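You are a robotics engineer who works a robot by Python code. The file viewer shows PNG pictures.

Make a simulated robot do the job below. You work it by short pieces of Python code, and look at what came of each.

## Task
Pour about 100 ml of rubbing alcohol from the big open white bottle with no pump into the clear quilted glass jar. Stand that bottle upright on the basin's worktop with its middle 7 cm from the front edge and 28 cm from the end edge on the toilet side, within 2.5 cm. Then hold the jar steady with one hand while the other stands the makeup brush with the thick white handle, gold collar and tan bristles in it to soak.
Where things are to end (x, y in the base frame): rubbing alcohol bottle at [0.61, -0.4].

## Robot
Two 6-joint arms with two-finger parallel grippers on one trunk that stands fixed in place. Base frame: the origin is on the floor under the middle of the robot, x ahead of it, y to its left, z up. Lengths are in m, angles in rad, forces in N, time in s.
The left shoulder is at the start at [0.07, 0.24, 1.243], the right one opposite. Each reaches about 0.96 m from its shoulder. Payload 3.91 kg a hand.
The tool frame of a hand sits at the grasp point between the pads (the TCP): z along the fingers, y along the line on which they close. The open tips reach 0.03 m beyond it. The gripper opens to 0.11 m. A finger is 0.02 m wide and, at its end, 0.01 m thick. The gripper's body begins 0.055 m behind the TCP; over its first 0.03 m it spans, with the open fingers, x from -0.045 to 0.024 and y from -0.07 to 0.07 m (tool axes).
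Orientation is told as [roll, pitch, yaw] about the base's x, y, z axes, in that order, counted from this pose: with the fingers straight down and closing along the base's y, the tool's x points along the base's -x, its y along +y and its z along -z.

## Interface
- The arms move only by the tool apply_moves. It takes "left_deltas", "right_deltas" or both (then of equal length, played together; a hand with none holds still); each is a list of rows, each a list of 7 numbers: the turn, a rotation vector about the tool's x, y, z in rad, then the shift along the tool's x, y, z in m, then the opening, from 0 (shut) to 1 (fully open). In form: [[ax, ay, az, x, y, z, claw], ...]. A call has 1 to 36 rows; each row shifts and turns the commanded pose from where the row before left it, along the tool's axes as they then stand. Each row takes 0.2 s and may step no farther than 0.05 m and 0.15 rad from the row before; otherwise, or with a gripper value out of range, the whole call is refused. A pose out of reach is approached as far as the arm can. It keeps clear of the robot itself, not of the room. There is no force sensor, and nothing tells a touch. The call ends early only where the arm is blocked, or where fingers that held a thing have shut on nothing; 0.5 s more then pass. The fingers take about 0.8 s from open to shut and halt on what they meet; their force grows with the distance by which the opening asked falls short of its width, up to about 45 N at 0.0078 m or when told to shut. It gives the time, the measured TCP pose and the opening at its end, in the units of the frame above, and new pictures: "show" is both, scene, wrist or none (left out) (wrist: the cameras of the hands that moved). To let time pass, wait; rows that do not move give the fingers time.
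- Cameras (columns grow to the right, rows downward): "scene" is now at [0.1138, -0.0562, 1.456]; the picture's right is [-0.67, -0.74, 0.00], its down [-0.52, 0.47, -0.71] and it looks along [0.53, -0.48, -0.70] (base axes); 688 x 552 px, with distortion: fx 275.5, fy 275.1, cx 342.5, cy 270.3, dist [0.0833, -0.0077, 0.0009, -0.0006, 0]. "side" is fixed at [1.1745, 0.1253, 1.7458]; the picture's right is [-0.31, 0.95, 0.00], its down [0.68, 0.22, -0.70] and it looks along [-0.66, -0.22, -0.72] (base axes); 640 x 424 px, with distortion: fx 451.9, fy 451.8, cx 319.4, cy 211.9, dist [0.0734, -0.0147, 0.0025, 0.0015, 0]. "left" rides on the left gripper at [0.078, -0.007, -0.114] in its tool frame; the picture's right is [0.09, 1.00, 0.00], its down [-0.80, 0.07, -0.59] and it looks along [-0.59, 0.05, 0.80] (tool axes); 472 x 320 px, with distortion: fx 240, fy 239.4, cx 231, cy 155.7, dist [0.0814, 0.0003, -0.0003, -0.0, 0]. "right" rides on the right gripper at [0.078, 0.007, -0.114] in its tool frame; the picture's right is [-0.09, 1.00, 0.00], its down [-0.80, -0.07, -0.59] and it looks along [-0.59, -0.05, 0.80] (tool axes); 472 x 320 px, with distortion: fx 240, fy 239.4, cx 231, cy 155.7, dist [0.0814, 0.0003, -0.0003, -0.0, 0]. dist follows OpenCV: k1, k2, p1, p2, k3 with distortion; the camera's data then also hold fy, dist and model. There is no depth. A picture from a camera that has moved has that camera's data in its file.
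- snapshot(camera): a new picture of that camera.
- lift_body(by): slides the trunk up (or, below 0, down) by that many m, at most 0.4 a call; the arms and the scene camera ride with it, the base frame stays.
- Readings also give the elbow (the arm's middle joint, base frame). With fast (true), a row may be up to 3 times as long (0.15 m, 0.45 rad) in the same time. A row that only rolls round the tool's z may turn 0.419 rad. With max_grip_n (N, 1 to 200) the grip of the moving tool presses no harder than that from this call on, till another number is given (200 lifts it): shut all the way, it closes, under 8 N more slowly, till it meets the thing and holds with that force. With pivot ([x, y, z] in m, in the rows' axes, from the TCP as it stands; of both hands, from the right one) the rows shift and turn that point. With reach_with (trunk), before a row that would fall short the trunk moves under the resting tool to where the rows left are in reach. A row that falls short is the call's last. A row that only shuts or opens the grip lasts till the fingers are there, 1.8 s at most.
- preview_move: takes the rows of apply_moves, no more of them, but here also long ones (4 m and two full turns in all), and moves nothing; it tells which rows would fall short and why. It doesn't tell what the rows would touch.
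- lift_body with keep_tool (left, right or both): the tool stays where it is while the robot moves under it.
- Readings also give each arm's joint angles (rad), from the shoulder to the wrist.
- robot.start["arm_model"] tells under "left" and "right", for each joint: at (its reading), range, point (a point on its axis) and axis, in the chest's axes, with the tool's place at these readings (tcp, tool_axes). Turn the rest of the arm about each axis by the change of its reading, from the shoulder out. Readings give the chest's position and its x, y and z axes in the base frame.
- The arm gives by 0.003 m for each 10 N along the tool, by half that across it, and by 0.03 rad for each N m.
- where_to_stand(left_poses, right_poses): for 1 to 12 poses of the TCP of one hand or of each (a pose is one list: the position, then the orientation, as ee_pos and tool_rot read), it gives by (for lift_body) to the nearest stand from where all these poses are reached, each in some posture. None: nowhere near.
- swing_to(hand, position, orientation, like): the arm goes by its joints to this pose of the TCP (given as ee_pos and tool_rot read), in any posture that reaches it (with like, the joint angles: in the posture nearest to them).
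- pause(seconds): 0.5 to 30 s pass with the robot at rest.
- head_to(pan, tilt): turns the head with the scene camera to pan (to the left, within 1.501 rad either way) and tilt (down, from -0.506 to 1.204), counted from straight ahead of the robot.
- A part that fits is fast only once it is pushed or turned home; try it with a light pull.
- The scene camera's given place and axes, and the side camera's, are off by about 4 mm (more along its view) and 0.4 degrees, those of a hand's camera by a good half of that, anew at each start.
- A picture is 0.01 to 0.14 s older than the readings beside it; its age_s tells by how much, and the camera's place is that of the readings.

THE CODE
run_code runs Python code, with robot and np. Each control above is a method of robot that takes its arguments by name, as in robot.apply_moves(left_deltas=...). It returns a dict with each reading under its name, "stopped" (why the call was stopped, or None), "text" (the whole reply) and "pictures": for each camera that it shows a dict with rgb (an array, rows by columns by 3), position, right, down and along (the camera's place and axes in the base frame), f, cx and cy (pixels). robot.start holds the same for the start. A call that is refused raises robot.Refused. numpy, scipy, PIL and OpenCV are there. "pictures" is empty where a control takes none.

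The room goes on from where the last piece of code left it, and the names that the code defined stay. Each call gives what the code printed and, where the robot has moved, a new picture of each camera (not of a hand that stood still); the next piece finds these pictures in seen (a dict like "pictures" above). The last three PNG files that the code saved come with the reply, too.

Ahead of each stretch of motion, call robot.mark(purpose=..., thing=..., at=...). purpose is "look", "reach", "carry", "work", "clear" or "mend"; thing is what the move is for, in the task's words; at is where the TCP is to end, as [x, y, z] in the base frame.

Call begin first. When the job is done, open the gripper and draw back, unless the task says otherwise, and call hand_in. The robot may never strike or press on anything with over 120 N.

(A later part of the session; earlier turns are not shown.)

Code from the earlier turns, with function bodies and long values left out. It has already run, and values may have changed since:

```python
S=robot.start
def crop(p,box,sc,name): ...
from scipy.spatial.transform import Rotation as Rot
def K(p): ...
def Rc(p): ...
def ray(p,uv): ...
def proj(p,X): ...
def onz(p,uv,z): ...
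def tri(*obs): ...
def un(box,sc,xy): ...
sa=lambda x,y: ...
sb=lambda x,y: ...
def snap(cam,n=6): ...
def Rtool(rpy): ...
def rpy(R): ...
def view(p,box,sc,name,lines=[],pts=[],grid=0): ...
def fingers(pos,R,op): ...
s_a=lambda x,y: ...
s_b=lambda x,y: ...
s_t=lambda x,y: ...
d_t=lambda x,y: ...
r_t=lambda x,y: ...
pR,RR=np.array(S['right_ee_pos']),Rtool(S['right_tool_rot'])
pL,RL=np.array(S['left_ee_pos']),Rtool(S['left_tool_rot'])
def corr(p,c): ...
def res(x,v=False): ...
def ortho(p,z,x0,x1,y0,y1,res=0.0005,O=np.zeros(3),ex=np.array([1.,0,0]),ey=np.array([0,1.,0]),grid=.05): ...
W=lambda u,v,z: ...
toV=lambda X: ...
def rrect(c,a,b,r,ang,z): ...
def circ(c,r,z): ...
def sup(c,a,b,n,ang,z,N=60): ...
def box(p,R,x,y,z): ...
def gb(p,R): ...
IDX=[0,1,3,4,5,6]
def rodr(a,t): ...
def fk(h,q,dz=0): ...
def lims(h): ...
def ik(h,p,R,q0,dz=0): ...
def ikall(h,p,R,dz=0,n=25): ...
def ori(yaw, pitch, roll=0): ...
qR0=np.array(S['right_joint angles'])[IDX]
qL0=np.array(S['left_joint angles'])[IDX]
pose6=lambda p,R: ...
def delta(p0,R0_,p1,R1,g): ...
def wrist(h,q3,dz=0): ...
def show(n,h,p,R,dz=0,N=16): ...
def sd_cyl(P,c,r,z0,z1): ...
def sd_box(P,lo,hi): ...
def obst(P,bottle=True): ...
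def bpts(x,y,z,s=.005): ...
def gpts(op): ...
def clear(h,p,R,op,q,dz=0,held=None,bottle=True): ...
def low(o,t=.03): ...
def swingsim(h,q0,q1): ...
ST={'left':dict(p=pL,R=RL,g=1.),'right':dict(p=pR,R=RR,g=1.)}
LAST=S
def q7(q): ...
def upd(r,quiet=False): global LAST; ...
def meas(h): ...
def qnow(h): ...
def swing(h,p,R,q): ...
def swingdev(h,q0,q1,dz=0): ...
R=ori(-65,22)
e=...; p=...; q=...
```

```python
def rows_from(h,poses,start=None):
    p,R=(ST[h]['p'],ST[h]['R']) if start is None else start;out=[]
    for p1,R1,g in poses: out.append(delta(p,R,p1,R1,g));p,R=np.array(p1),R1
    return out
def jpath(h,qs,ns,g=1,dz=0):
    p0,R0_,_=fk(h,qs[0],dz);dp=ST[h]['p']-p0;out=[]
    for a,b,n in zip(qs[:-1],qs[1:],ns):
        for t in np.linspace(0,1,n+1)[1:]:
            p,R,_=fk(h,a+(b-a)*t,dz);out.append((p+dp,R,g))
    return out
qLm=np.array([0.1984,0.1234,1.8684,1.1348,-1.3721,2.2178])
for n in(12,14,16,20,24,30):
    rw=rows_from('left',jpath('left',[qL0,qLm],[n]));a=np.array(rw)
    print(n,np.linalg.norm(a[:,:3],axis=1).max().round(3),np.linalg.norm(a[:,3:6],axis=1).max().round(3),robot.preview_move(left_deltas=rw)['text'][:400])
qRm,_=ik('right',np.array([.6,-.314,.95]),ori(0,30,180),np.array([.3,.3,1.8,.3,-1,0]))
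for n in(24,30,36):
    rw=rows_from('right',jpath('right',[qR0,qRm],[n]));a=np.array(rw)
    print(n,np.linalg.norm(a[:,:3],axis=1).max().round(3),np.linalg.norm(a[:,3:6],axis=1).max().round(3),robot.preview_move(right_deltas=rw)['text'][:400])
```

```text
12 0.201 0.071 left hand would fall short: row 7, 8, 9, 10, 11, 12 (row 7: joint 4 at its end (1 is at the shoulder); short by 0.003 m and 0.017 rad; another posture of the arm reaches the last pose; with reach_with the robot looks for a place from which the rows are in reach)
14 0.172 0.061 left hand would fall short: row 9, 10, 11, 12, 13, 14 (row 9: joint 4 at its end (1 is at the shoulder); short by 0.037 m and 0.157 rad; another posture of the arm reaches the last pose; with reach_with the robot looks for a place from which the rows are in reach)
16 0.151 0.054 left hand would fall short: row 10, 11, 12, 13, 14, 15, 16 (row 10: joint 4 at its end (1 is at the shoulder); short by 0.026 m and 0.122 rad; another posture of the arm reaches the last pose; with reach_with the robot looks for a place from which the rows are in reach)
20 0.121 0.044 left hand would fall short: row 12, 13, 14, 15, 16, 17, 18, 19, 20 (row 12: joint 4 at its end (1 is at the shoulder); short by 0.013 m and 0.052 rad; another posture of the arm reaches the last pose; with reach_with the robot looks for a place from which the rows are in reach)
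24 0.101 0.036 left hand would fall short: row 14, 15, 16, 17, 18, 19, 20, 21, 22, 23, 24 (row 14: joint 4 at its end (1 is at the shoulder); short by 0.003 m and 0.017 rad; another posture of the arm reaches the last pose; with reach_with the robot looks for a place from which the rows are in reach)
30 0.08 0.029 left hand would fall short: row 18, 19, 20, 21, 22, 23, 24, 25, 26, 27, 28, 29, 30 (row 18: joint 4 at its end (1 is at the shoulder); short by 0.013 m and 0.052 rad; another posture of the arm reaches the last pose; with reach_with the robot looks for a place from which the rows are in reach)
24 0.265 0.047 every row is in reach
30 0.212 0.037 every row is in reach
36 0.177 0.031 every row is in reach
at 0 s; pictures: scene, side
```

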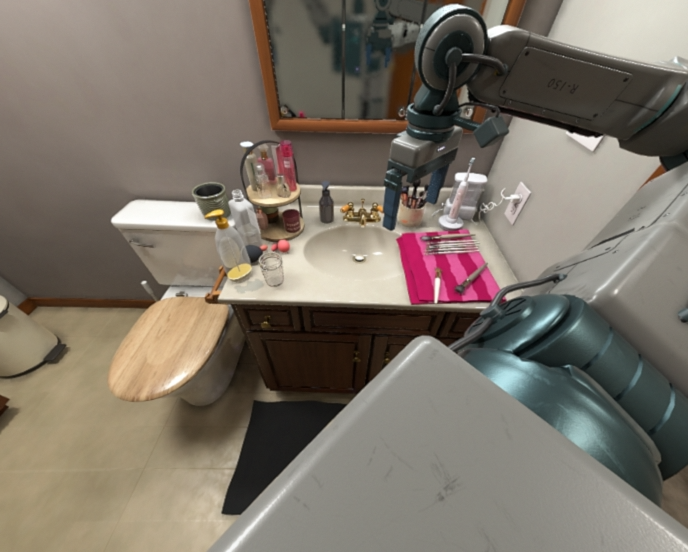

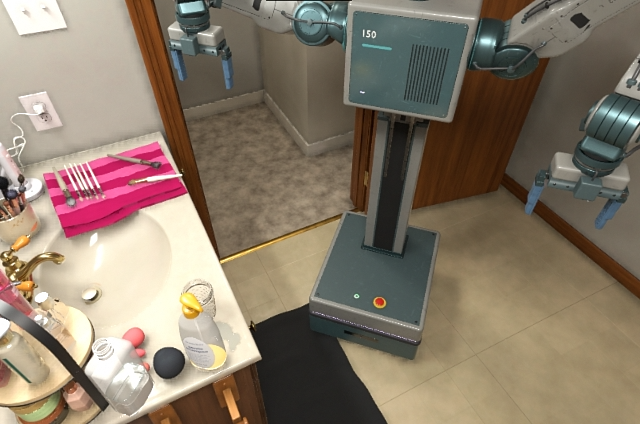

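```python
from scipy.interpolate import PchipInterpolator
from scipy.spatial.transform import Slerp, RotationSpline
def resample(P,Rs,G,dp=.04,dr=.13,n=None,ease=True):
    P=np.array(P);r=Rot.from_matrix(np.array(Rs));c=np.maximum(np.linalg.norm(np.diff(P,axis=0),axis=1)/dp,(r[:-1].inv()*r[1:]).magnitude()/dr)+1e-9
    s=np.r_[0,np.cumsum(c)]
    m=n or int(np.ceil(s[-1]+(1.0 if ease else 0)));w=np.ones(m)
    if ease and m>2:w[0]=w[-1]=.5
    t=np.clip(np.cumsum(w)/w.sum()*s[-1],0,s[-1]);sl=Slerp(s,r)
    return [(np.array([np.interp(a,s,P[:,k]) for k in range(3)]),sl(a).as_matrix(),float(np.interp(a,s,G))) for a in t]
def jdense(h,qs,ts,dz=0,bump=0,N=120):
    f=PchipInterpolator(ts,np.array(qs));p0,R0_,_=fk(h,qs[0],dz);dp=ST[h]['p']-p0;P=[];Rs=[];Q=[]
    for t in np.linspace(0,1,N):
        q=f(t);p,R,_=fk(h,q,dz);b=bump*np.exp(-((q[1]-np.pi/2)/.3)**2)*min(1,t*20)
        P.append(p+dp*(1-t**2)+[0,b if h=='left' else -b,0]);Rs.append(R);Q.append(q)
    return np.array(P),Rs,np.array(Q)
pSB=np.array([.705,-.14,.865]);RSB=ori(-88,3);qSB,e=ik('left',pSB,RSB,np.array([.8,-.29,.43,1.41,-1.26,1.29]));print(qSB,e)
for qm in([-.1,1.57,2.15,1.8,-1.05,1.2],[.1,1.57,2.2,1.7,-1.2,1.4],[-.2,1.57,2.2,1.6,-1.2,1.5]):
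  for bump in(-.002,0,.001,.002,.003):
    P,Rs,Q=jdense('left',[qL0,qm,[.3,.2,1.85,1.2,-1.35,2.1],qSB],[0,.25,.65,1],bump=bump)
    rw=rows_from('left',resample(P,Rs,np.ones(len(P))));print(qm,bump,len(rw),robot.preview_move(left_deltas=rw)['text'][:170])
```

```text
[ 0.7816 -0.2639  0.5372  1.3889 -1.2991  1.3465] 2.4959217611771675e-08
[-0.1, 1.57, 2.15, 1.8, -1.05, 1.2] -0.002 28 left hand would fall short: row 12, 13, 14, 15, 16, 17, 18, 19, 20, 21, 22, 23, 24, 25, 26, 27, 28 (row 12: joint 4 at its end (1 is at the shoulder); short by 0.025 m an
[-0.1, 1.57, 2.15, 1.8, -1.05, 1.2] 0 28 left hand would fall short: row 12, 13, 14, 15, 16, 17, 18, 19, 20, 21, 22, 23, 24, 25, 26, 27, 28 (row 12: joint 4 at its end (1 is at the shoulder); short by 0.025 m an
[-0.1, 1.57, 2.15, 1.8, -1.05, 1.2] 0.001 28 left hand would fall short: row 12, 13, 14, 15, 16, 17, 18, 19, 20, 21, 22, 23, 24, 25, 26, 27, 28 (row 12: joint 4 at its end (1 is at the shoulder); short by 0.025 m an
[-0.1, 1.57, 2.15, 1.8, -1.05, 1.2] 0.002 28 every row is in reach
[-0.1, 1.57, 2.15, 1.8, -1.05, 1.2] 0.003 28 every row is in reach
[0.1, 1.57, 2.2, 1.7, -1.2, 1.4] -0.002 28 left hand would fall short: row 13, 14, 15, 16, 17, 18, 19, 20, 21, 22, 23, 24, 25, 26, 27, 28 (row 13: joint 4 at its end (1 is at the shoulder); short by 0.028 m and 0.
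[0.1, 1.57, 2.2, 1.7, -1.2, 1.4] 0 28 left hand would fall short: row 13, 14, 15, 16, 17, 18, 19, 20, 21, 22, 23, 24, 25, 26, 27, 28 (row 13: joint 4 at its end (1 is at the shoulder); short by 0.028 m and 0.
[0.1, 1.57, 2.2, 1.7, -1.2, 1.4] 0.001 28 every row is in reach
[0.1, 1.57, 2.2, 1.7, -1.2, 1.4] 0.002 28 every row is in reach
[0.1, 1.57, 2.2, 1.7, -1.2, 1.4] 0.003 28 every row is in reach
[-0.2, 1.57, 2.2, 1.6, -1.2, 1.5] -0.002 29 left hand would fall short: row 13, 14, 15, 16, 17, 18, 19, 20, 21, 22, 23, 24, 25, 26, 27, 28, 29 (row 13: joint 4 at its end (1 is at the shoulder); short by 0.015 m an
[-0.2, 1.57, 2.2, 1.6, -1.2, 1.5] 0 29 left hand would fall short: row 13, 14, 15, 16, 17, 18, 19, 20, 21, 22, 23, 24, 25, 26, 27, 28, 29 (row 13: joint 4 at its end (1 is at the shoulder); short by 0.015 m an
[-0.2, 1.57, 2.2, 1.6, -1.2, 1.5] 0.001 29 left hand would fall short: row 13, 14, 15, 16, 17, 18, 19, 20, 21, 22, 23, 24, 25, 26, 27, 28, 29 (row 13: joint 4 at its end (1 is at the shoulder); short by 0.015 m an
[-0.2, 1.57, 2.2, 1.6, -1.2, 1.5] 0.002 29 every row is in reach
[-0.2, 1.57, 2.2, 1.6, -1.2, 1.5] 0.003 29 every row is in reach
at 0 s; pictures: scene, side
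```

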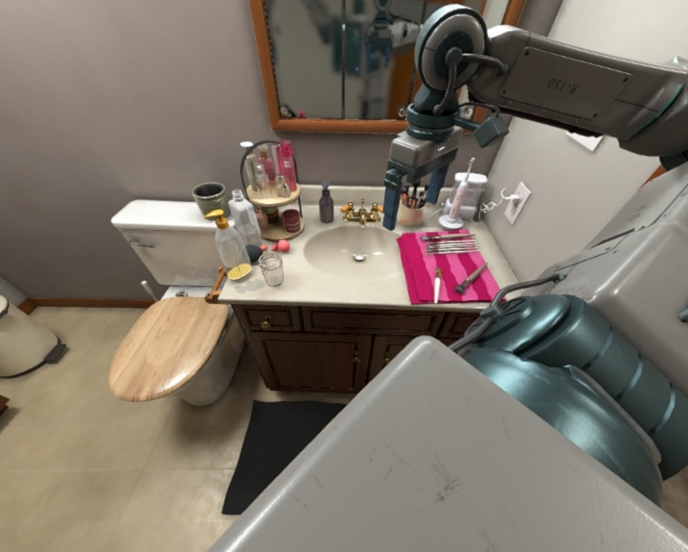

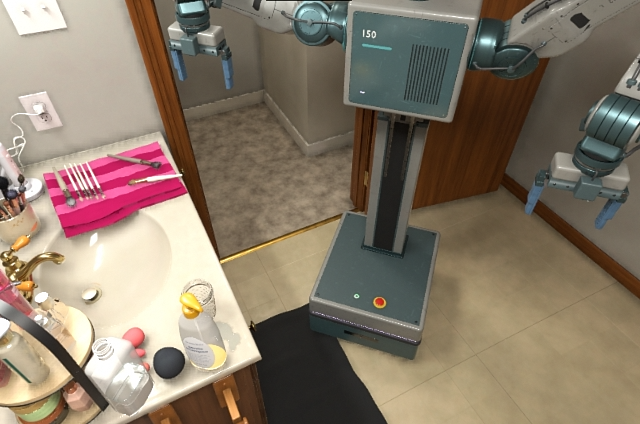

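```python
PLd,RLd,QLd=jdense('left',[qL0,[.1,1.57,2.2,1.7,-1.2,1.4],[.3,.2,1.85,1.2,-1.35,2.1],qSB],[0,.25,.65,1],bump=.0025)
base=resample(PLd,RLd,np.ones(len(PLd)))
for z in(.85,.87,.89,.905,.92,.94):
  for yaw in(-90,-82):
    ys=[-.21,-.23,-.235,-.24,-.245,-.25,-.255]
    rw=rows_from('left',base+[([.705,y,z],ori(yaw,2),1) for y in ys]);t=robot.preview_move(left_deltas=rw)['text'];print(z,yaw,len(base),t[:190])
pJ0=np.array([.625,-.3136,.93]);RJ=ori(0,32,180);qJ0,e=ik('right',pJ0,RJ,qRm);print(qJ0,e)
for qm in(None,[0,.9,2.2,-.6,.6,-1.4],[.1,.8,2.1,-.9,.3,-1.0],[.1,.8,2.1,-.2,.8,-1.8],[0,.6,2.1,-.4,.5,-1.4]):
  for bump in(0,.002):
    P,Rs,Q=jdense('right',[qR0,(qR0+qJ0)/2 if qm is None else qm,qJ0],[0,.5,1],bump=bump);ps=resample(P,Rs,np.ones(len(P)),dr=.145)
    print(qm,bump,len(ps),np.linalg.norm(np.diff(P,axis=0),axis=1).sum().round(2),P[:,2].max().round(2),P[:,2].min().round(2),robot.preview_move(right_deltas=rows_from('right',resample(P,Rs,np.ones(len(P)),n=36)))['text'][:100])
```

```text
0.85 -90 28 left hand would fall short: row 29, 30, 31, 32, 33, 34, 35 (row 29: the arm is stretched; short by 0.029 m and 0.017 rad; the last pose is in reach with the trunk moved by -0.7 m; with reach
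0.85 -82 28 left hand would fall short: row 31, 32, 33, 34, 35 (row 31: joint 2, 3 at its end (1 is at the shoulder); short by 0.006 m and 0.0 rad; no clear posture reaches the last pose from here; with
0.87 -90 28 left hand would fall short: row 29, 30, 31, 32, 33, 34, 35 (row 29: joint 3 at its end (1 is at the shoulder); short by 0.011 m and 0.017 rad; the last pose is in reach with the trunk moved 
0.87 -82 28 left hand would fall short: row 29, 30, 31, 32, 33, 34, 35 (row 29: the arm would meet the robot's body; short by 0.007 m and 0.017 rad; another posture of the arm reaches the last pose; wit
0.89 -90 28 left hand would fall short: row 30, 31, 32, 33, 34, 35 (row 30: the arm is stretched; short by 0.007 m and 0.0 rad; the last pose is in reach with the trunk moved by -0.65 m; with reach_with
0.89 -82 28 left hand would fall short: row 29, 30, 31, 32, 33, 34, 35 (row 29: the arm would meet the robot's body; short by 0.019 m and 0.035 rad; no clear posture reaches the last pose from here; wit
0.905 -90 28 left hand would fall short: row 34, 35 (row 34: joint 2 at its end (1 is at the shoulder); short by 0.007 m and 0.0 rad; no clear posture reaches the last pose from here; with reach_with the
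0.905 -82 28 left hand would fall short: row 29, 30, 31, 32, 33, 34, 35 (row 29: the arm would meet the robot's body; short by 0.026 m and 0.035 rad; no clear posture reaches the last pose from here; wit
0.92 -90 28 every row is in reach
0.92 -82 28 left hand would fall short: row 29, 30, 31, 32, 33, 34, 35 (row 29: the arm would meet the robot's body; short by 0.033 m and 0.035 rad; the last pose is in reach with the trunk moved by 0.0
0.94 -90 28 left hand would fall short: row 30, 31, 32, 33, 34, 35 (row 30: the arm would meet the robot's body; short by 0.02 m and 0.0 rad; the last pose is in reach with the trunk moved by -0.6 m; wi
0.94 -82 28 left hand would fall short: row 29, 30, 31, 32, 33, 34, 35 (row 29: the arm would meet the robot's body; short by 0.044 m and 0.052 rad; no clear posture reaches the last pose from here; wit
[ 0.1553  0.2652  1.9932  0.191  -1.126   0.1195] 6.22780747462111e-09
None 0 43 0.8 1.31 0.93 every row is in reach
None 0.002 43 0.79 1.31 0.93 every row is in reach
[0, 0.9, 2.2, -0.6, 0.6, -1.4] 0 42 0.69 1.21 0.93 every row is in reach
[0, 0.9, 2.2, -0.6, 0.6, -1.4] 0.002 42 0.69 1.21 0.93 every row is in reach
[0.1, 0.8, 2.1, -0.9, 0.3, -1.0] 0 43 0.67 1.21 0.93 every row is in reach
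[0.1, 0.8, 2.1, -0.9, 0.3, -1.0] 0.002 43 0.67 1.21 0.93 every row is in reach
[0.1, 0.8, 2.1, -0.2, 0.8, -1.8] 0 42 0.7 1.22 0.93 every row is in reach
[0.1, 0.8, 2.1, -0.2, 0.8, -1.8] 0.002 42 0.7 1.22 0.93 every row is in reach
[0, 0.6, 2.1, -0.4, 0.5, -1.4] 0 42 0.63 1.21 0.93 every row is in reach
[0, 0.6, 2.1, -0.4, 0.5, -1.4] 0.002 42 0.63 1.21 0.93 every row is in reach
at 0 s; pictures: scene, side
```

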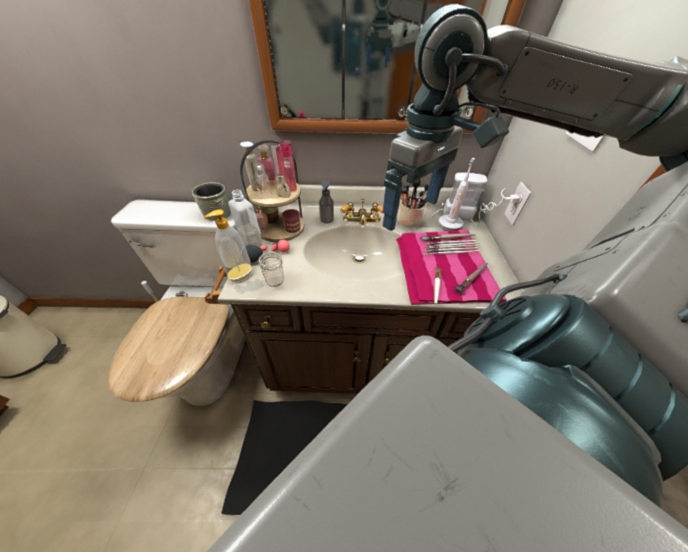

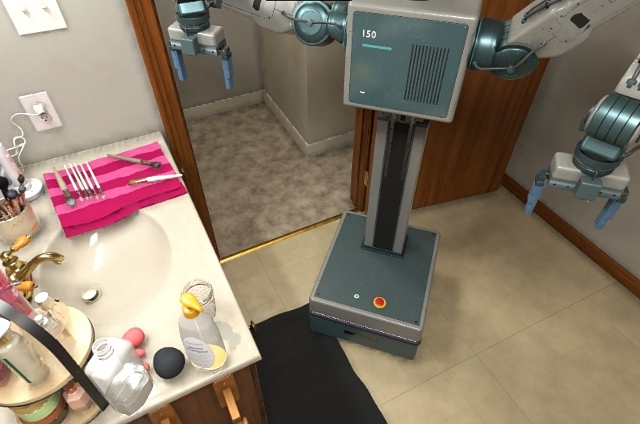

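```python
def run(right=None,left=None,quiet=False,**kw):
    plan={h:v for h,v in(('right',right),('left',left)) if v};n=len(next(iter(plan.values())))
    for i in range(0,n,36):
        r=robot.apply_moves(**{h+'_deltas':rows_from(h,v[i:i+36]) for h,v in plan.items()},**kw);upd(r,quiet)
        for h,v in plan.items():
            p,R,g=v[i:i+36][-1];ST[h].update(p=np.array(p,float),R=R,g=g);m=meas(h)
            print(h,'err mm',((m[0]-p)*1000).round(1),'deg',np.degrees(Rot.from_matrix(m[1]@R.T).as_rotvec()).round(2))
        if r['stopped']:raise RuntimeError('stopped: '+str(r['stopped']))
    return r
P,Rs,Q=jdense('right',[qR0,[0,.6,2.1,-.4,.5,-1.4],qJ0],[0,.5,1],bump=.001)
for i in range(0,120,12):print(P[i].round(2),low(clear('right',P[i],Rs[i],.11,Q[i]),.05),PLd[i].round(2),low(clear('left',PLd[i],RLd[i],.11,QLd[i]),.05))
pr=resample(P,Rs,np.linspace(1,.9,len(P)),dr=.145);pl=resample(PLd,RLd,np.linspace(1,.85,len(P)),n=30)
t=robot.preview_move(left_deltas=rows_from('left',pl),right_deltas=rows_from('right',pr[:30]))['text'];print(t)
assert t.startswith('every')
robot.mark(purpose='reach',thing='clear quilted glass jar',at=[.705,-.314,.86])
run(right=pr[:30],left=pl)
assert qnow('right')[1]<1 and qnow('right')[4]<0.1
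run(right=pr[30:]);
```

```text
[ 0.33 -0.43  1.21] {'fore-wall': -0.003, 'upper-wall': -0.003} [0.45 0.38 1.13] {}
[ 0.36 -0.34  1.15] {'fore-wall': 0.015, 'upper-wall': 0.015} [0.43 0.4  1.13] {}
[ 0.39 -0.27  1.14] {'fore-wall': 0.047, 'upper-wall': 0.047} [0.44 0.41 1.12] {}
[ 0.42 -0.23  1.15] {} [0.47 0.38 1.08] {}
[ 0.46 -0.24  1.15] {} [0.51 0.32 1.04] {}
[ 0.52 -0.26  1.15] {} [0.55 0.26 1.  ] {}
[ 0.56 -0.3   1.12] {} [0.59 0.18 0.98] {}
[ 0.6  -0.32  1.07] {} [0.63 0.11 0.97] {}
[ 0.62 -0.33  1.01] {} [0.68 0.03 0.95] {}
[ 0.63 -0.32  0.96] {'fing-jar': 0.042} [ 0.71 -0.07  0.91] {}
every row is in reach
t: 4.0
left_ee_pos: [0.4704, 0.3747, 1.0834]
left_tool_rot: [-0.586, 0.116, 0.894]
left_opening: 0.1041
left_joint angles: [0.117, 1.388, 0.0, 2.19, 1.623, -1.192, 1.539]
left_elbow: [0.0983, 0.6413, 1.1708]
right_ee_pos: [0.3854, -0.262, 1.1393]
right_tool_rot: [1.147, 0.489, -0.104]
right_opening: 0.11
right_joint angles: [-0.353, 1.969, 0.0, 2.197, 0.017, 0.908, -2.99]
right_elbow: [0.1463, -0.6189, 1.3859]
right hand out of reach, approached as far as the arm can: row 10 (row 10: joint 6 at its end (1 is at the shoulder); short by 0.008 m and 0.087 rad)
left joints allow a turn about the tool's z of: [4.538, -1.396]
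right joints allow a turn about the tool's z of: [5.934, 0.0]
trunk travel left (down, up): [-0.738, 0.202]
chest position: [0.0033, 0.0002, 1.2421]
chest axes: [[1.0, 0.0, -0.0017], [0.0, 1.0, 0.0], [0.0017, 0.0, 1.0]]
head pan, tilt: [-0.738, 0.778]
right err mm [-214.5   58.5   70.3] deg [-110.96 -123.28   21.45]
left err mm [-234.6  514.7  218.4] deg [ 65.36 -47.72  -7.16]
Traceback (most recent call last):
  File "code23", line 18, in <module>
    assert qnow('right')[1]<1 and qnow('right')[4]<0.1
           ^^^^^^^^^^^^^^^^^^^^^^^^^^^^^^^^^^^^^^^^^^^
AssertionError
at 4 s; pictures: scene, right, left, side
```

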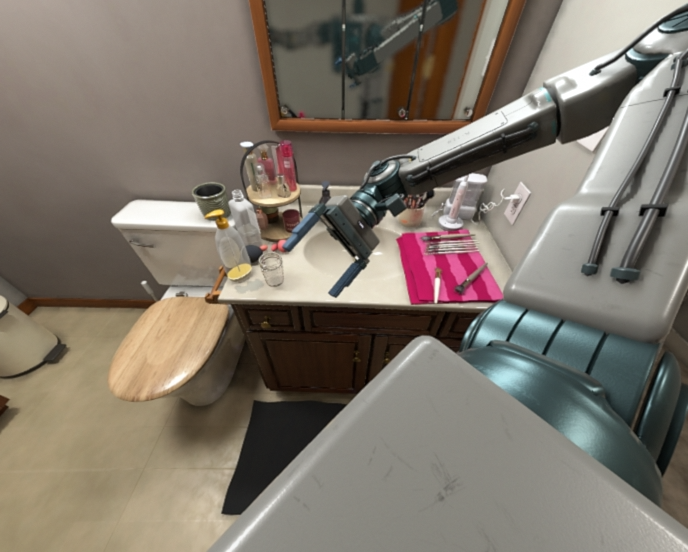

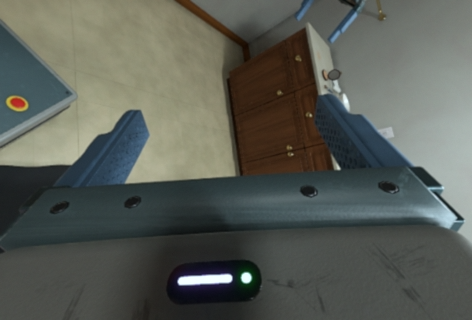

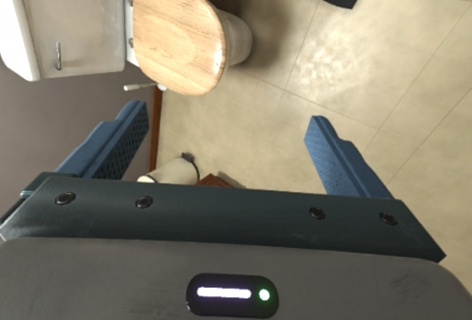

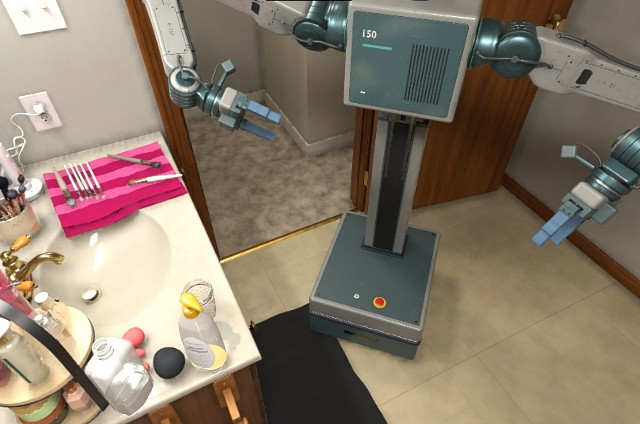

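```python
print(pl[9][0],rpy(pl[9][1]),pr[9][0])
def sync(h):p,R=meas(h);ST[h].update(p=p,R=R)
sync('right');ST['right']['g']=1.;ST['left'].update(p=pl[9][0],R=pl[9][1],g=pl[9][2])
def run(right=None,left=None,quiet=False,**kw):
    plan={h:v for h,v in(('right',right),('left',left)) if v};n=len(next(iter(plan.values())))
    for i in range(0,n,36):
        r=robot.apply_moves(**{h+'_deltas':rows_from(h,v[i:i+36]) for h,v in plan.items()},**kw);upd(r,quiet)
        bad=r['stopped'] or 'out of reach' in r['text']
        for h,v in plan.items():
            p,R,g=v[i:i+36][-1];ST[h].update(p=np.array(p,float),R=R,g=g);m=meas(h)
            print(h,'err mm',((m[0]-p)*1000).round(1),'deg',np.degrees(Rot.from_matrix(m[1]@R.T).as_rotvec()).round(2),'open',r[h+'_opening'])
            if bad:sync(h)
        if bad:raise RuntimeError('stopped: '+r['text'])
    return r
qn=qnow('right')
for p,pit in[(pJ0,32),([.6,-.314,.95],32),([.6,-.314,.95],20),([.58,-.314,1.0],25),([.55,-.32,1.05],20)]:
    q,e=ik('right',np.array(p),ori(0,pit,180),qJ0);print(p,pit,q.round(2),np.round(swingdev('right',qn,q),3))
swingsim('right',qn,qJ0)
```

```text
[0.4703 0.3728 1.0821] [-0.5848  0.1137  0.9   ] [ 0.3913 -0.2554  1.1388]
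[ 0.625  -0.3136  0.93  ] 32 [ 0.16  0.27  1.99  0.19 -1.13  0.12] [0.152 0.    0.49 ]
[0.6, -0.314, 0.95] 32 [ 0.13  0.3   2.09  0.2  -1.19  0.16] [0.137 0.    0.445]
[0.6, -0.314, 0.95] 20 [ 0.03  0.3   2.08  0.14 -0.88  0.19] [0.113 0.    0.4  ]
[0.58, -0.314, 1.0] 25 [ 0.1   0.36  2.22  0.2  -1.16  0.23] [0.107 0.    0.364]
[0.55, -0.32, 1.05] 20 [ 0.08  0.48  2.35  0.21 -1.17  0.36] [0.079 0.    0.289]
0.0 [ 0.38 -0.26  1.14] [-0.1   0.93 -0.36] dev 0.0 {}
0.12 [ 0.44 -0.28  1.14] [ 0.25  0.94 -0.23] dev 0.04 {'fore-wall': 0.022, 'upper-wall': 0.022}
0.25 [ 0.5  -0.31  1.15] [ 0.56  0.83 -0.08] dev 0.09 {'fore-wall': 0.002, 'upper-wall': 0.002}
0.38 [ 0.54 -0.35  1.14] [0.78 0.62 0.04] dev 0.13 {'fore-wall': 0.007, 'upper-wall': 0.007}
0.5 [ 0.57 -0.39  1.12] [0.93 0.37 0.08] dev 0.15 {'fore-wall': 0.035, 'upper-wall': 0.035}
0.62 [ 0.6  -0.41  1.08] [0.99 0.14 0.02] dev 0.15 {}
0.75 [ 0.61 -0.41  1.02] [ 0.99 -0.02 -0.13] dev 0.13 {}
0.88 [ 0.62 -0.38  0.97] [ 0.94 -0.07 -0.33] dev 0.07 {'fing-jar': 0.044}
1.0 [ 0.62 -0.31  0.93] [ 0.85 -0.   -0.53] dev 0.0 {'fing-jar': 0.049}
at 4 s; pictures: none, as the robot has not moved
```

```python
robot.mark(purpose='reach',thing='clear quilted glass jar',at=[.705,-.314,.86])
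for p,pit in[([.6,-.314,.95],32),([.58,-.314,1.0],25),([.55,-.32,1.05],20)]:
    q,e=ik('right',np.array(p),ori(0,pit,180),qJ0)
    try: swing('right',p,ori(0,pit,180),q);break
    except robot.Refused as ex: print('refused',ex)
```

```text
refused it found no way there; nothing moved
refused it found no way there; nothing moved
refused it found no way there; nothing moved
at 4 s; pictures: scene, side
```

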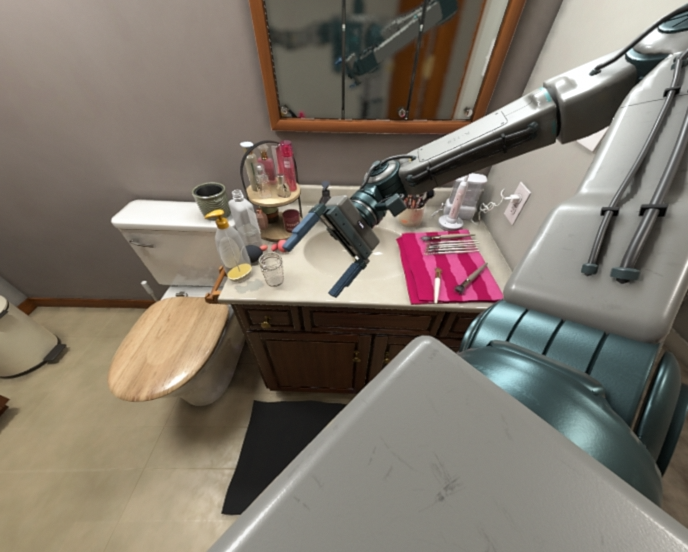

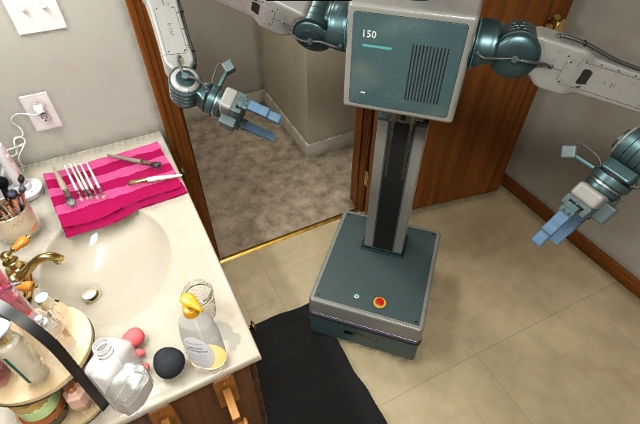

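```python
print(fk('right',qn)[0]-meas('right')[0],fk('left',qnow('left'))[0]-meas('left')[0],Rot.from_matrix(fk('right',qn)[1]@meas('right')[1].T).as_rotvec())
qsR=[qn,[-.36,1.2,2.22,.05,.45,-2.3],[-.08,.45,2.15,.12,-.35,-1.0],qJ0];tsR=[0,.25,.62,1]
for bump in(-.002,0,.001,.002,.003,.004,.005,.006,.008):
    P,Rs,Q=jdense('right',qsR,tsR,bump=bump)
    ps=[(P[i],Rs[i],1) for i in list(range(1,29))+[35,45,55,65,80,95,110,119]]
    print(bump,robot.preview_move(right_deltas=rows_from('right',ps))['text'][:200])
print(len(resample(P,Rs,np.ones(len(P)),dr=.14)))
for i in range(0,120,8):print(Q[i].round(2),P[i].round(2),low(clear('right',P[i],Rs[i],.11,Q[i]),.05))
```

```text
[-0.0016 -0.0005  0.0008] [-0.0031 -0.0007  0.0008] [-0.0016 -0.0016 -0.0016]
-0.002 every row is in reach
0 every row is in reach
0.001 every row is in reach
0.002 every row is in reach
0.003 right hand would fall short: row 14, 15, 16 (row 14: the arm can't take that pose from this posture; short by 0.002 m and 0.052 rad; another posture of the arm reaches the last pose; with reach_with t
0.004 right hand would fall short: row 14, 15, 16, 17, 18 (row 14: the arm can't take that pose from this posture; short by 0.003 m and 0.052 rad; another posture of the arm reaches the last pose; with reac
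0.005 right hand would fall short: row 13, 14, 15, 16, 17, 18 (row 13: the arm can't take that pose from this posture; short by 0.002 m and 0.052 rad; another posture of the arm reaches the last pose; with 
0.006 right hand would fall short: row 12, 13, 14, 15, 16, 17, 18, 19 (row 12: the arm can't take that pose from this posture; short by 0.003 m and 0.052 rad; another posture of the arm reaches the last pos
0.008 right hand would fall short: row 11, 12, 13, 14, 15, 16, 17, 18, 19, 20 (row 11: the arm can't take that pose from this posture; short by 0.003 m and 0.052 rad; another posture of the arm reaches the 
36
[-0.35  1.97  2.2   0.02  0.91 -2.99] [ 0.39 -0.26  1.14] {}
[-0.36  1.74  2.21  0.02  0.79 -2.82] [ 0.4  -0.27  1.13] {'fore-wall': 0.023, 'upper-wall': 0.023}
[-0.36  1.52  2.22  0.03  0.67 -2.64] [ 0.42 -0.27  1.12] {'fore-wall': 0.0, 'upper-wall': 0.0}
[-0.36  1.33  2.22  0.04  0.54 -2.45] [ 0.43 -0.28  1.1 ] {'fore-wall': 0.002, 'upper-wall': 0.002}
[-0.36  1.15  2.22  0.05  0.41 -2.24] [ 0.45 -0.28  1.08] {'fore-wall': 0.026, 'upper-wall': 0.026}
[-0.33  0.98  2.21  0.06  0.27 -2.02] [ 0.47 -0.29  1.07] {}
[-0.28  0.82  2.2   0.08  0.13 -1.77] [ 0.5  -0.3   1.06] {}
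[-0.22  0.67  2.19  0.09 -0.02 -1.52] [ 0.52 -0.31  1.05] {}
[-0.15  0.55  2.17  0.1  -0.17 -1.28] [ 0.55 -0.31  1.04] {}
[-0.09  0.46  2.15  0.12 -0.32 -1.05] [ 0.57 -0.31  1.03] {}
[-0.04  0.41  2.14  0.13 -0.46 -0.83] [ 0.58 -0.31  1.02] {}
[-0.    0.36  2.11  0.14 -0.6  -0.63] [ 0.6  -0.31  1.  ] {}
[ 0.04  0.32  2.09  0.16 -0.74 -0.42] [ 0.61 -0.31  0.98] {}
[ 0.08  0.29  2.06  0.17 -0.87 -0.23] [ 0.62 -0.31  0.96] {}
[ 0.12  0.27  2.02  0.18 -1.01 -0.04] [ 0.62 -0.31  0.95] {}
at 4 s; pictures: scene, side
```

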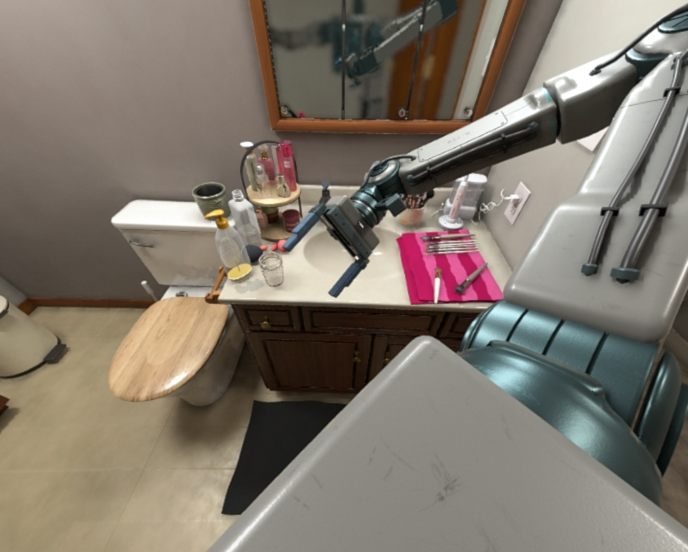

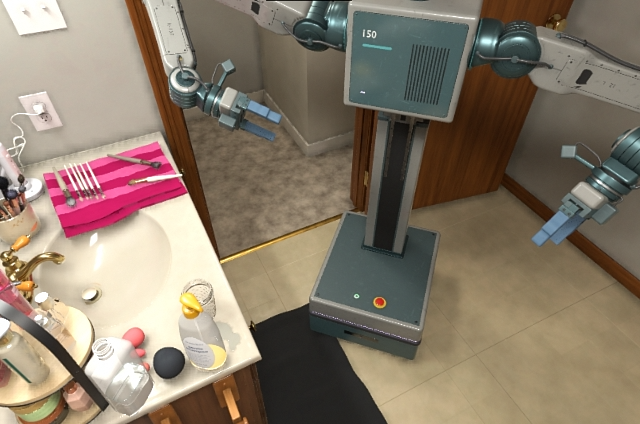

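```python
P,Rs,Q=jdense('right',qsR,tsR,bump=.0012)
pr=resample(P,Rs,np.linspace(1,.9,len(P)),dr=.14)
PLd,RLd,QLd=jdense('left',[qnow('left'),[.3,.2,1.85,1.2,-1.35,2.1],qSB],[0,.5,1])
pl=resample(PLd,RLd,np.linspace(ST['left']['g'],.85,len(P)),n=len(pr))
t=robot.preview_move(left_deltas=rows_from('left',pl),right_deltas=rows_from('right',pr))['text'];print(t)
assert t.startswith('every')
robot.mark(purpose='reach',thing='clear quilted glass jar',at=[.705,-.314,.86])
run(right=pr[:11],left=pl[:11])
assert qnow('right')[1]<1.45
run(right=pr[11:],left=pl[11:]);
```

```text
right hand would fall short: row 5, 32, 36 (row 5: the arm can't take that pose from this posture; short by 0.007 m and 0.14 rad; another posture of the arm reaches the last pose; with reach_with the robot looks for a place from which the rows are in reach)
Traceback (most recent call last):
  File "code27", line 7, in <module>
    assert t.startswith('every')
           ~~~~~~~~~~~~^^^^^^^^^
AssertionError
at 4 s; pictures: scene, side
```

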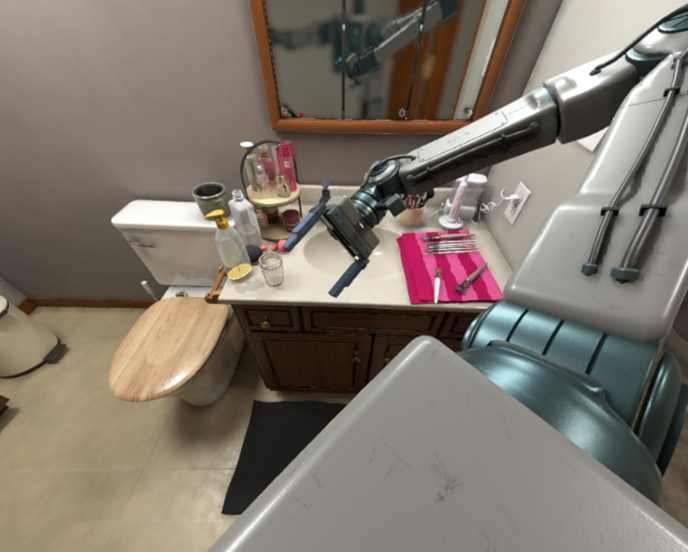

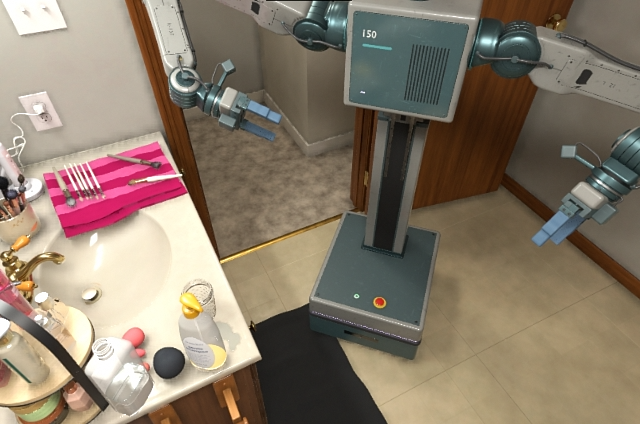

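```python
for dr in(.14,.145):
 for bump in(-.003,-.002,-.0015,-.001,-.0005,0,.0005,.001,.0015):
    P,Rs,Q=jdense('right',qsR,tsR,bump=bump);pr=resample(P,Rs,np.linspace(1,.9,len(P)),dr=dr)
    print(dr,bump,len(pr),robot.preview_move(right_deltas=rows_from('right',pr))['text'][:200])
```

```text
0.14 -0.003 36 right hand would fall short: row 19 (row 19: the arm can't take that pose from this posture; short by 0.008 m and 0.122 rad; another posture of the arm reaches the last pose; with reach_with the robot
0.14 -0.002 36 right hand would fall short: row 19 (row 19: the arm can't take that pose from this posture; short by 0.008 m and 0.122 rad; another posture of the arm reaches the last pose; with reach_with the robot
0.14 -0.0015 36 right hand would fall short: row 19 (row 19: the arm can't take that pose from this posture; short by 0.008 m and 0.122 rad; another posture of the arm reaches the last pose; with reach_with the robot
0.14 -0.001 36 right hand would fall short: row 19, 20 (row 19: the arm can't take that pose from this posture; short by 0.008 m and 0.122 rad; another posture of the arm reaches the last pose; with reach_with the r
0.14 -0.0005 36 right hand would fall short: row 19, 20 (row 19: the arm can't take that pose from this posture; short by 0.008 m and 0.122 rad; another posture of the arm reaches the last pose; with reach_with the r
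0.14 0 36 right hand would fall short: row 19 (row 19: the arm can't take that pose from this posture; short by 0.009 m and 0.122 rad; another posture of the arm reaches the last pose; with reach_with the robot
0.14 0.0005 36 right hand would fall short: row 19 (row 19: the arm can't take that pose from this posture; short by 0.008 m and 0.122 rad; another posture of the arm reaches the last pose; with reach_with the robot
0.14 0.001 36 right hand would fall short: row 5, 19, 20, 21, 22, 23, 24, 27, 28, 29, 30, 31, 32, 33, 34, 35, 36 (row 5: the arm can't take that pose from this posture; short by 0.003 m and 0.07 rad; another postur
0.14 0.0015 36 right hand would fall short: row 5, 32, 36 (row 5: the arm can't take that pose from this posture; short by 0.007 m and 0.14 rad; another posture of the arm reaches the last pose; with reach_with the 
0.145 -0.003 35 right hand would fall short: row 19 (row 19: joint 6 at its end (1 is at the shoulder); short by 0.006 m and 0.087 rad; another posture of the arm reaches the last pose; with reach_with the robot look
0.145 -0.002 35 every row is in reach
0.145 -0.0015 35 every row is in reach
0.145 -0.001 35 right hand would fall short: row 19 (row 19: the arm can't take that pose from this posture; short by 0.008 m and 0.122 rad; another posture of the arm reaches the last pose; with reach_with the robot
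0.145 -0.0005 35 every row is in reach
0.145 0 35 every row is in reach
0.145 0.0005 35 every row is in reach
0.145 0.001 35 right hand would fall short: row 5, 26, 30, 33 (row 5: the arm can't take that pose from this posture; short by 0.004 m and 0.087 rad; another posture of the arm reaches the last pose; with reach_with
0.145 0.0015 35 right hand would fall short: row 19, 20, 21, 22, 23, 27, 28, 29, 30, 31, 32, 33, 34 (row 19: the arm can't take that pose from this posture; short by 0.009 m and 0.122 rad; another posture of the arm
at 4 s; pictures: scene, side
```

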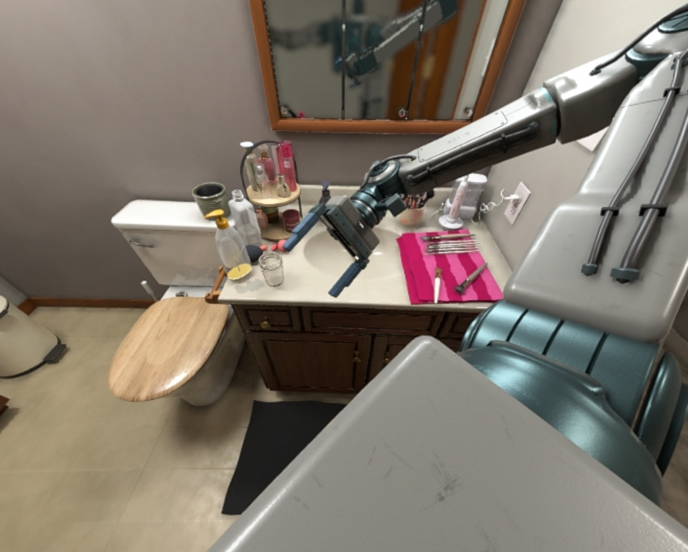

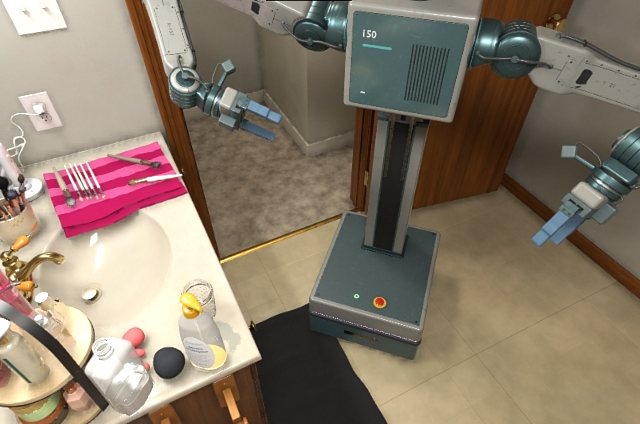

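```python
def jac(h,q):
    p,R,_=fk(h,q);Jm=np.zeros((6,6))
    for k in range(6):
        d=np.zeros(6);d[k]=1e-5;a,b,_=fk(h,q+d);M=b@R.T;Jm[:,k]=np.r_[a-p,(M[2,1]-M[1,2])/2,(M[0,2]-M[2,0])/2,(M[1,0]-M[0,1])/2]/1e-5
    return p,R,Jm
def nullv(h,q):
    q=np.array(q,float);q[1]=np.pi/2;v=np.linalg.svd(jac(h,q)[2])[2][-1];return v/-v[1]
for h,q,d in[('right',[.36,1.57,2.25,-1.02,1.6,-2.28],np.array([0,.6,2.1,-.4,.5,-1.4])-qR0),('left',[.1,1.57,2.2,1.7,-1.2,1.4],np.array([.3,.2,1.85,1.2,-1.35,2.1])-qL0),('right',[-.36,1.57,2.22,.03,.7,-2.68],np.array(qsR[1])-qn)]:
    n=nullv(h,q);d=d/-d[1];print(h,n.round(2),d.round(2),'drift of j2',(d-n*(n@d)/(n@n))[1].round(2))
def track(h,q,poses,start,lam,sub,w,it=8):
    q=q.copy();p0,R0_=start
    for p1,R1,_ in poses:
        sl=Slerp([0,1],Rot.from_matrix([R0_,R1]))
        for t in np.linspace(0,1,sub+1)[1:]:
            pt=p0+(p1-p0)*t;Rt=sl(t).as_matrix()
            for i in range(it):
                p,R,Jm=jac(h,q);e=np.r_[pt-p,w*Rot.from_matrix(Rt@R.T).as_rotvec()];Jm[3:]*=w
                if np.linalg.norm(e)<1e-4:break
                dq=Jm.T@np.linalg.solve(Jm@Jm.T+lam**2*np.eye(6),e);q+=dq*min(1,.2/np.abs(dq).max())
        p0,R0_=p1,R1
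    return q
st=fk('right',qn)[:2]
for name,qe in[('A',[-.36,1.1,2.22,.05,.4,-2.2]),('B',[-.6,1.1,2.2,.05,.7,-2.5]),('C',[-.7,1.1,2.15,.1,.8,-2.7])]:
    qs=np.linspace(qn,qe,60);F=[fk('right',q) for q in qs]
    for off in(-.002,-.001,0,.001):
        ps=resample([f[0]+[0,-off,0] for f in F],[f[1] for f in F],np.ones(60),dr=.145)
        print(name,off,len(ps),[round(track('right',qn,ps,st,lam,sub,.3)[1],2) for lam in(.003,.01,.04) for sub in(1,2,5)])
```

```text
right [ 0.64 -1.    0.   -0.36  0.96  0.59] [-0.39 -1.   -0.16  0.65 -1.12  0.89] drift of j2 -1.01
left [ 0.66 -1.   -0.   -0.47 -1.12  0.16] [ 0.26 -1.   -0.12 -0.47 -0.22  0.72] drift of j2 -0.4
right [ 0.65 -1.    0.   -1.74 -0.03  1.75] [-0.01 -1.    0.03  0.04 -0.6   0.9 ] drift of j2 -0.67
A -0.002 11 [np.float64(2.06), np.float64(2.06), np.float64(2.06), np.float64(2.06), np.float64(2.06), np.float64(2.05), np.float64(1.09), np.float64(1.09), np.float64(2.05)]
A -0.001 11 [np.float64(2.05), np.float64(2.05), np.float64(2.05), np.float64(2.05), np.float64(2.05), np.float64(2.05), np.float64(1.09), np.float64(1.09), np.float64(1.09)]
A 0 11 [np.float64(1.1), np.float64(1.1), np.float64(2.04), np.float64(1.1), np.float64(1.1), np.float64(1.1), np.float64(1.1), np.float64(1.1), np.float64(1.1)]
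A 0.001 11 [np.float64(1.11), np.float64(1.11), np.float64(1.11), np.float64(1.11), np.float64(1.11), np.float64(1.11), np.float64(1.11), np.float64(1.11), np.float64(1.11)]
B -0.002 10 [np.float64(2.05), np.float64(2.05), np.float64(2.05), np.float64(2.05), np.float64(2.05), np.float64(2.05), np.float64(1.09), np.float64(1.09), np.float64(2.05)]
B -0.001 10 [np.float64(2.05), np.float64(2.05), np.float64(2.05), np.float64(2.05), np.float64(2.05), np.float64(2.05), np.float64(1.09), np.float64(1.09), np.float64(1.09)]
B 0 10 [np.float64(1.1), np.float64(1.1), np.float64(1.1), np.float64(1.1), np.float64(1.1), np.float64(1.1), np.float64(1.1), np.float64(1.1), np.float64(1.1)]
B 0.001 10 [np.float64(1.11), np.float64(1.11), np.float64(1.11), np.float64(1.11), np.float64(1.11), np.float64(1.11), np.float64(1.11), np.float64(1.11), np.float64(1.11)]
C -0.002 10 [np.float64(2.05), np.float64(2.05), np.float64(2.05), np.float64(2.05), np.float64(2.05), np.float64(2.05), np.float64(1.09), np.float64(1.09), np.float64(2.05)]
C -0.001 10 [np.float64(2.05), np.float64(2.05), np.float64(2.05), np.float64(1.09), np.float64(2.05), np.float64(2.05), np.float64(1.1), np.float64(1.1), np.float64(1.1)]
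C 0 10 [np.float64(1.1), np.float64(1.1), np.float64(1.1), np.float64(1.1), np.float64(1.1), np.float64(1.1), np.float64(1.1), np.float64(1.1), np.float64(1.1)]
C 0.001 10 [np.float64(1.11), np.float64(1.11), np.float64(1.11), np.float64(1.11), np.float64(1.11), np.float64(1.11), np.float64(1.11), np.float64(1.11), np.float64(1.11)]
at 4 s; pictures: none, as the robot has not moved
```

```python
fq=PchipInterpolator([0,.77,1.22,1.7],np.array([qn,[-.36,1.2,2.22,.05,.55,-2.35],[-.25,.75,2.2,.08,.35,-1.9],[-.2,.27,2.2,.08,.35,-1.9]]))
dp=ST['right']['p']-fk('right',qn)[0]
def mk(ts,bump):
    out=[]
    for t in ts:
        q=fq(t);p,R,_=fk('right',q);out.append((p+dp+[0,-bump*np.exp(-((q[1]-np.pi/2)/.3)**2),0],R,1-.08*t))
    return out
ts=[.06,.16,.25,.32,.37,.42,.47,.53,.61,.70,.79,.88,.965,1.05,1.135,1.2];ext=[1.3,1.4,1.5,1.6,1.7]
for bump in(-.003,-.002,-.001,0,.0005,.001,.0015,.002,.0025,.003):
    rw=rows_from('right',mk(ts+ext,bump));print(bump,robot.preview_move(right_deltas=rw)['text'][:160])
print(np.linalg.norm(np.array(rw)[:,:3],axis=1))
```

```text
-0.003 every row is in reach
-0.002 every row is in reach
-0.001 every row is in reach
0 every row is in reach
0.0005 right hand would fall short: row 6 (row 6: the arm can't take that pose from this posture; short by 0.003 m and 0.07 rad; another posture of the arm reaches the
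0.001 every row is in reach
0.0015 right hand would fall short: row 5 (row 5: the arm can't take that pose from this posture; short by 0.003 m and 0.07 rad; another posture of the arm reaches the
0.002 right hand would fall short: row 5, 6, 7 (row 5: the arm can't take that pose from this posture; short by 0.003 m and 0.07 rad; another posture of the arm reach
0.0025 right hand would fall short: row 5, 6 (row 5: the arm can't take that pose from this posture; short by 0.002 m and 0.052 rad; another posture of the arm reaches
0.003 right hand would fall short: row 5, 6 (row 5: the arm can't take that pose from this posture; short by 0.002 m and 0.052 rad; another posture of the arm reaches
[0.0816 0.1404 0.1304 0.104  0.0757 0.0768 0.0779 0.0948 0.1288 0.148  0.1517 0.1692 0.1692 0.1624 0.1396 0.083  0.1019 0.1009 0.1006 0.1004 0.1001]
at 4 s; pictures: scene, side
```

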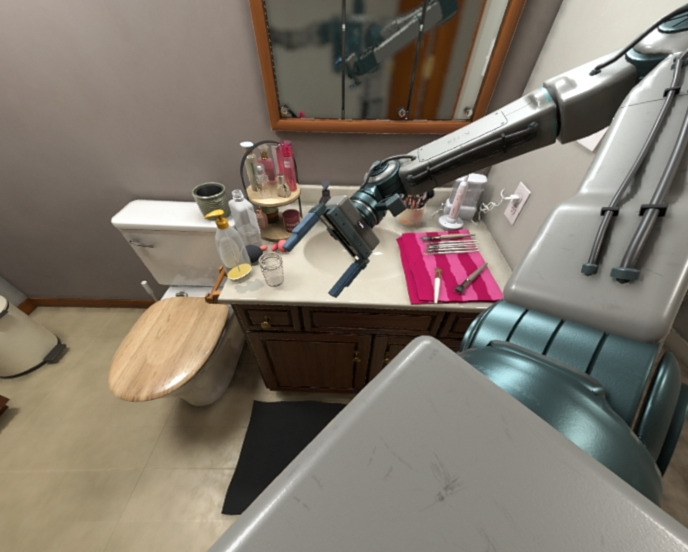

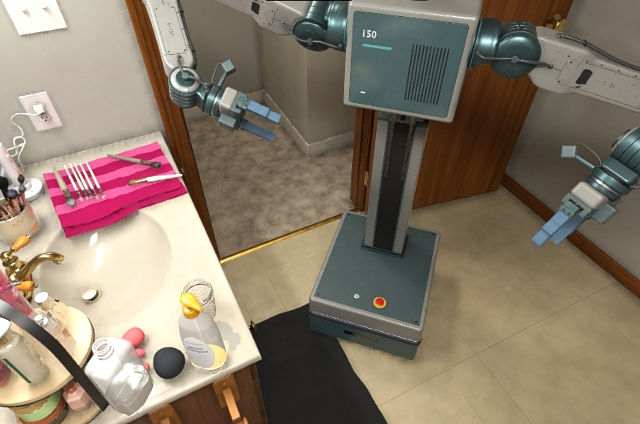

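```python
ts=[.06,.16,.25,.32,.37,.43,.49,.57,.65,.73,.81,.885,.955,1.025,1.095,1.16,1.2]
pr=mk(ts,0.);rw=rows_from('right',pr);print(np.linalg.norm(np.array(rw)[:,:3],axis=1).max())
pl=resample(PLd,RLd,np.linspace(ST['left']['g'],.85,len(PLd)),n=len(pr));a=np.array(rows_from('left',pl));print(np.linalg.norm(a[:,:3],axis=1).max(),np.linalg.norm(a[:,3:6],axis=1).max())
if np.linalg.norm(a[:,3:6],axis=1).max()>.049 or np.linalg.norm(a[:,:3],axis=1).max()>.149:
    pl=resample(PLd,RLd,np.linspace(ST['left']['g'],.85,len(PLd)));pr+= [pr[-1]]*(len(pl)-len(pr))
t=robot.preview_move(left_deltas=rows_from('left',pl),right_deltas=rows_from('right',pr))['text'];print(len(pl),t)
assert t.startswith('every')
robot.mark(purpose='reach',thing='clear quilted glass jar',at=[.705,-.314,.86])
run(right=pr[:9],left=pl[:9])
assert qnow('right')[1]<1.5
run(right=pr[9:],left=pl[9:]);
```

```text
0.14319278278705425
0.14458641236450437 0.04447339892658088
17 every row is in reach
t: 7.8
left_ee_pos: [0.6025, 0.1456, 0.9772]
left_tool_rot: [-0.52, 1.167, 1.485]
left_opening: 0.1012
left_joint angles: [0.297, 0.202, 0.0, 1.852, 1.206, -1.346, 2.096]
left_elbow: [0.2078, 0.3204, 0.8654]
right_ee_pos: [0.4241, -0.2691, 1.1069]
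right_tool_rot: [1.888, 1.126, -0.109]
right_opening: 0.1042
right_joint angles: [-0.363, 1.325, 0.0, 2.224, 0.056, 0.6, -2.47]
right_elbow: [0.0544, -0.6386, 1.1411]
left joints allow a turn about the tool's z of: [5.061, -0.873]
right joints allow a turn about the tool's z of: [5.411, -0.524]
trunk travel left (down, up): [-0.738, 0.202]
chest position: [0.0033, -0.001, 1.2431]
chest axes: [[1.0, 0.0, -0.0021], [0.0, 1.0, 0.001], [0.0021, -0.001, 1.0]]
head pan, tilt: [-0.738, 0.778]
right err mm [-0.2 -1.3  0.3] deg [0.12 0.14 0.04] open 0.1042
left err mm [-1.5  0.4  0.2] deg [-0.04 -0.05 -0.13] open 0.1012
t: 9.9
left_ee_pos: [0.7038, -0.1393, 0.8667]
left_tool_rot: [0.045, 1.523, 1.652]
left_opening: 0.0939
left_joint angles: [0.759, -0.264, 0.0, 0.588, 1.381, -1.309, 1.374]
left_elbow: [0.3592, 0.1316, 0.9704]
right_ee_pos: [0.4765, -0.2842, 1.0995]
right_tool_rot: [-2.402, 0.912, 1.533]
right_opening: 0.1011
right_joint angles: [-0.257, 0.777, 0.0, 2.208, 0.093, 0.346, -1.913]
right_elbow: [0.0141, -0.5269, 0.9572]
left joints allow a turn about the tool's z of: [4.363, -1.571]
right joints allow a turn about the tool's z of: [4.887, -1.047]
trunk travel left (down, up): [-0.738, 0.202]
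chest position: [0.0025, -0.0025, 1.2426]
chest axes: [[1.0, 0.0, -0.0024], [0.0, 1.0, 0.0014], [0.0024, -0.0014, 1.0]]
head pan, tilt: [-0.738, 0.778]
right err mm [-0.5 -1.5  0.7] deg [0.03 0.28 0.04] open 0.1011
left err mm [-1.2  0.7  1.7] deg [-0.27  0.11  0.08] open 0.0939
at 10 s; pictures: scene, right, left, side
```

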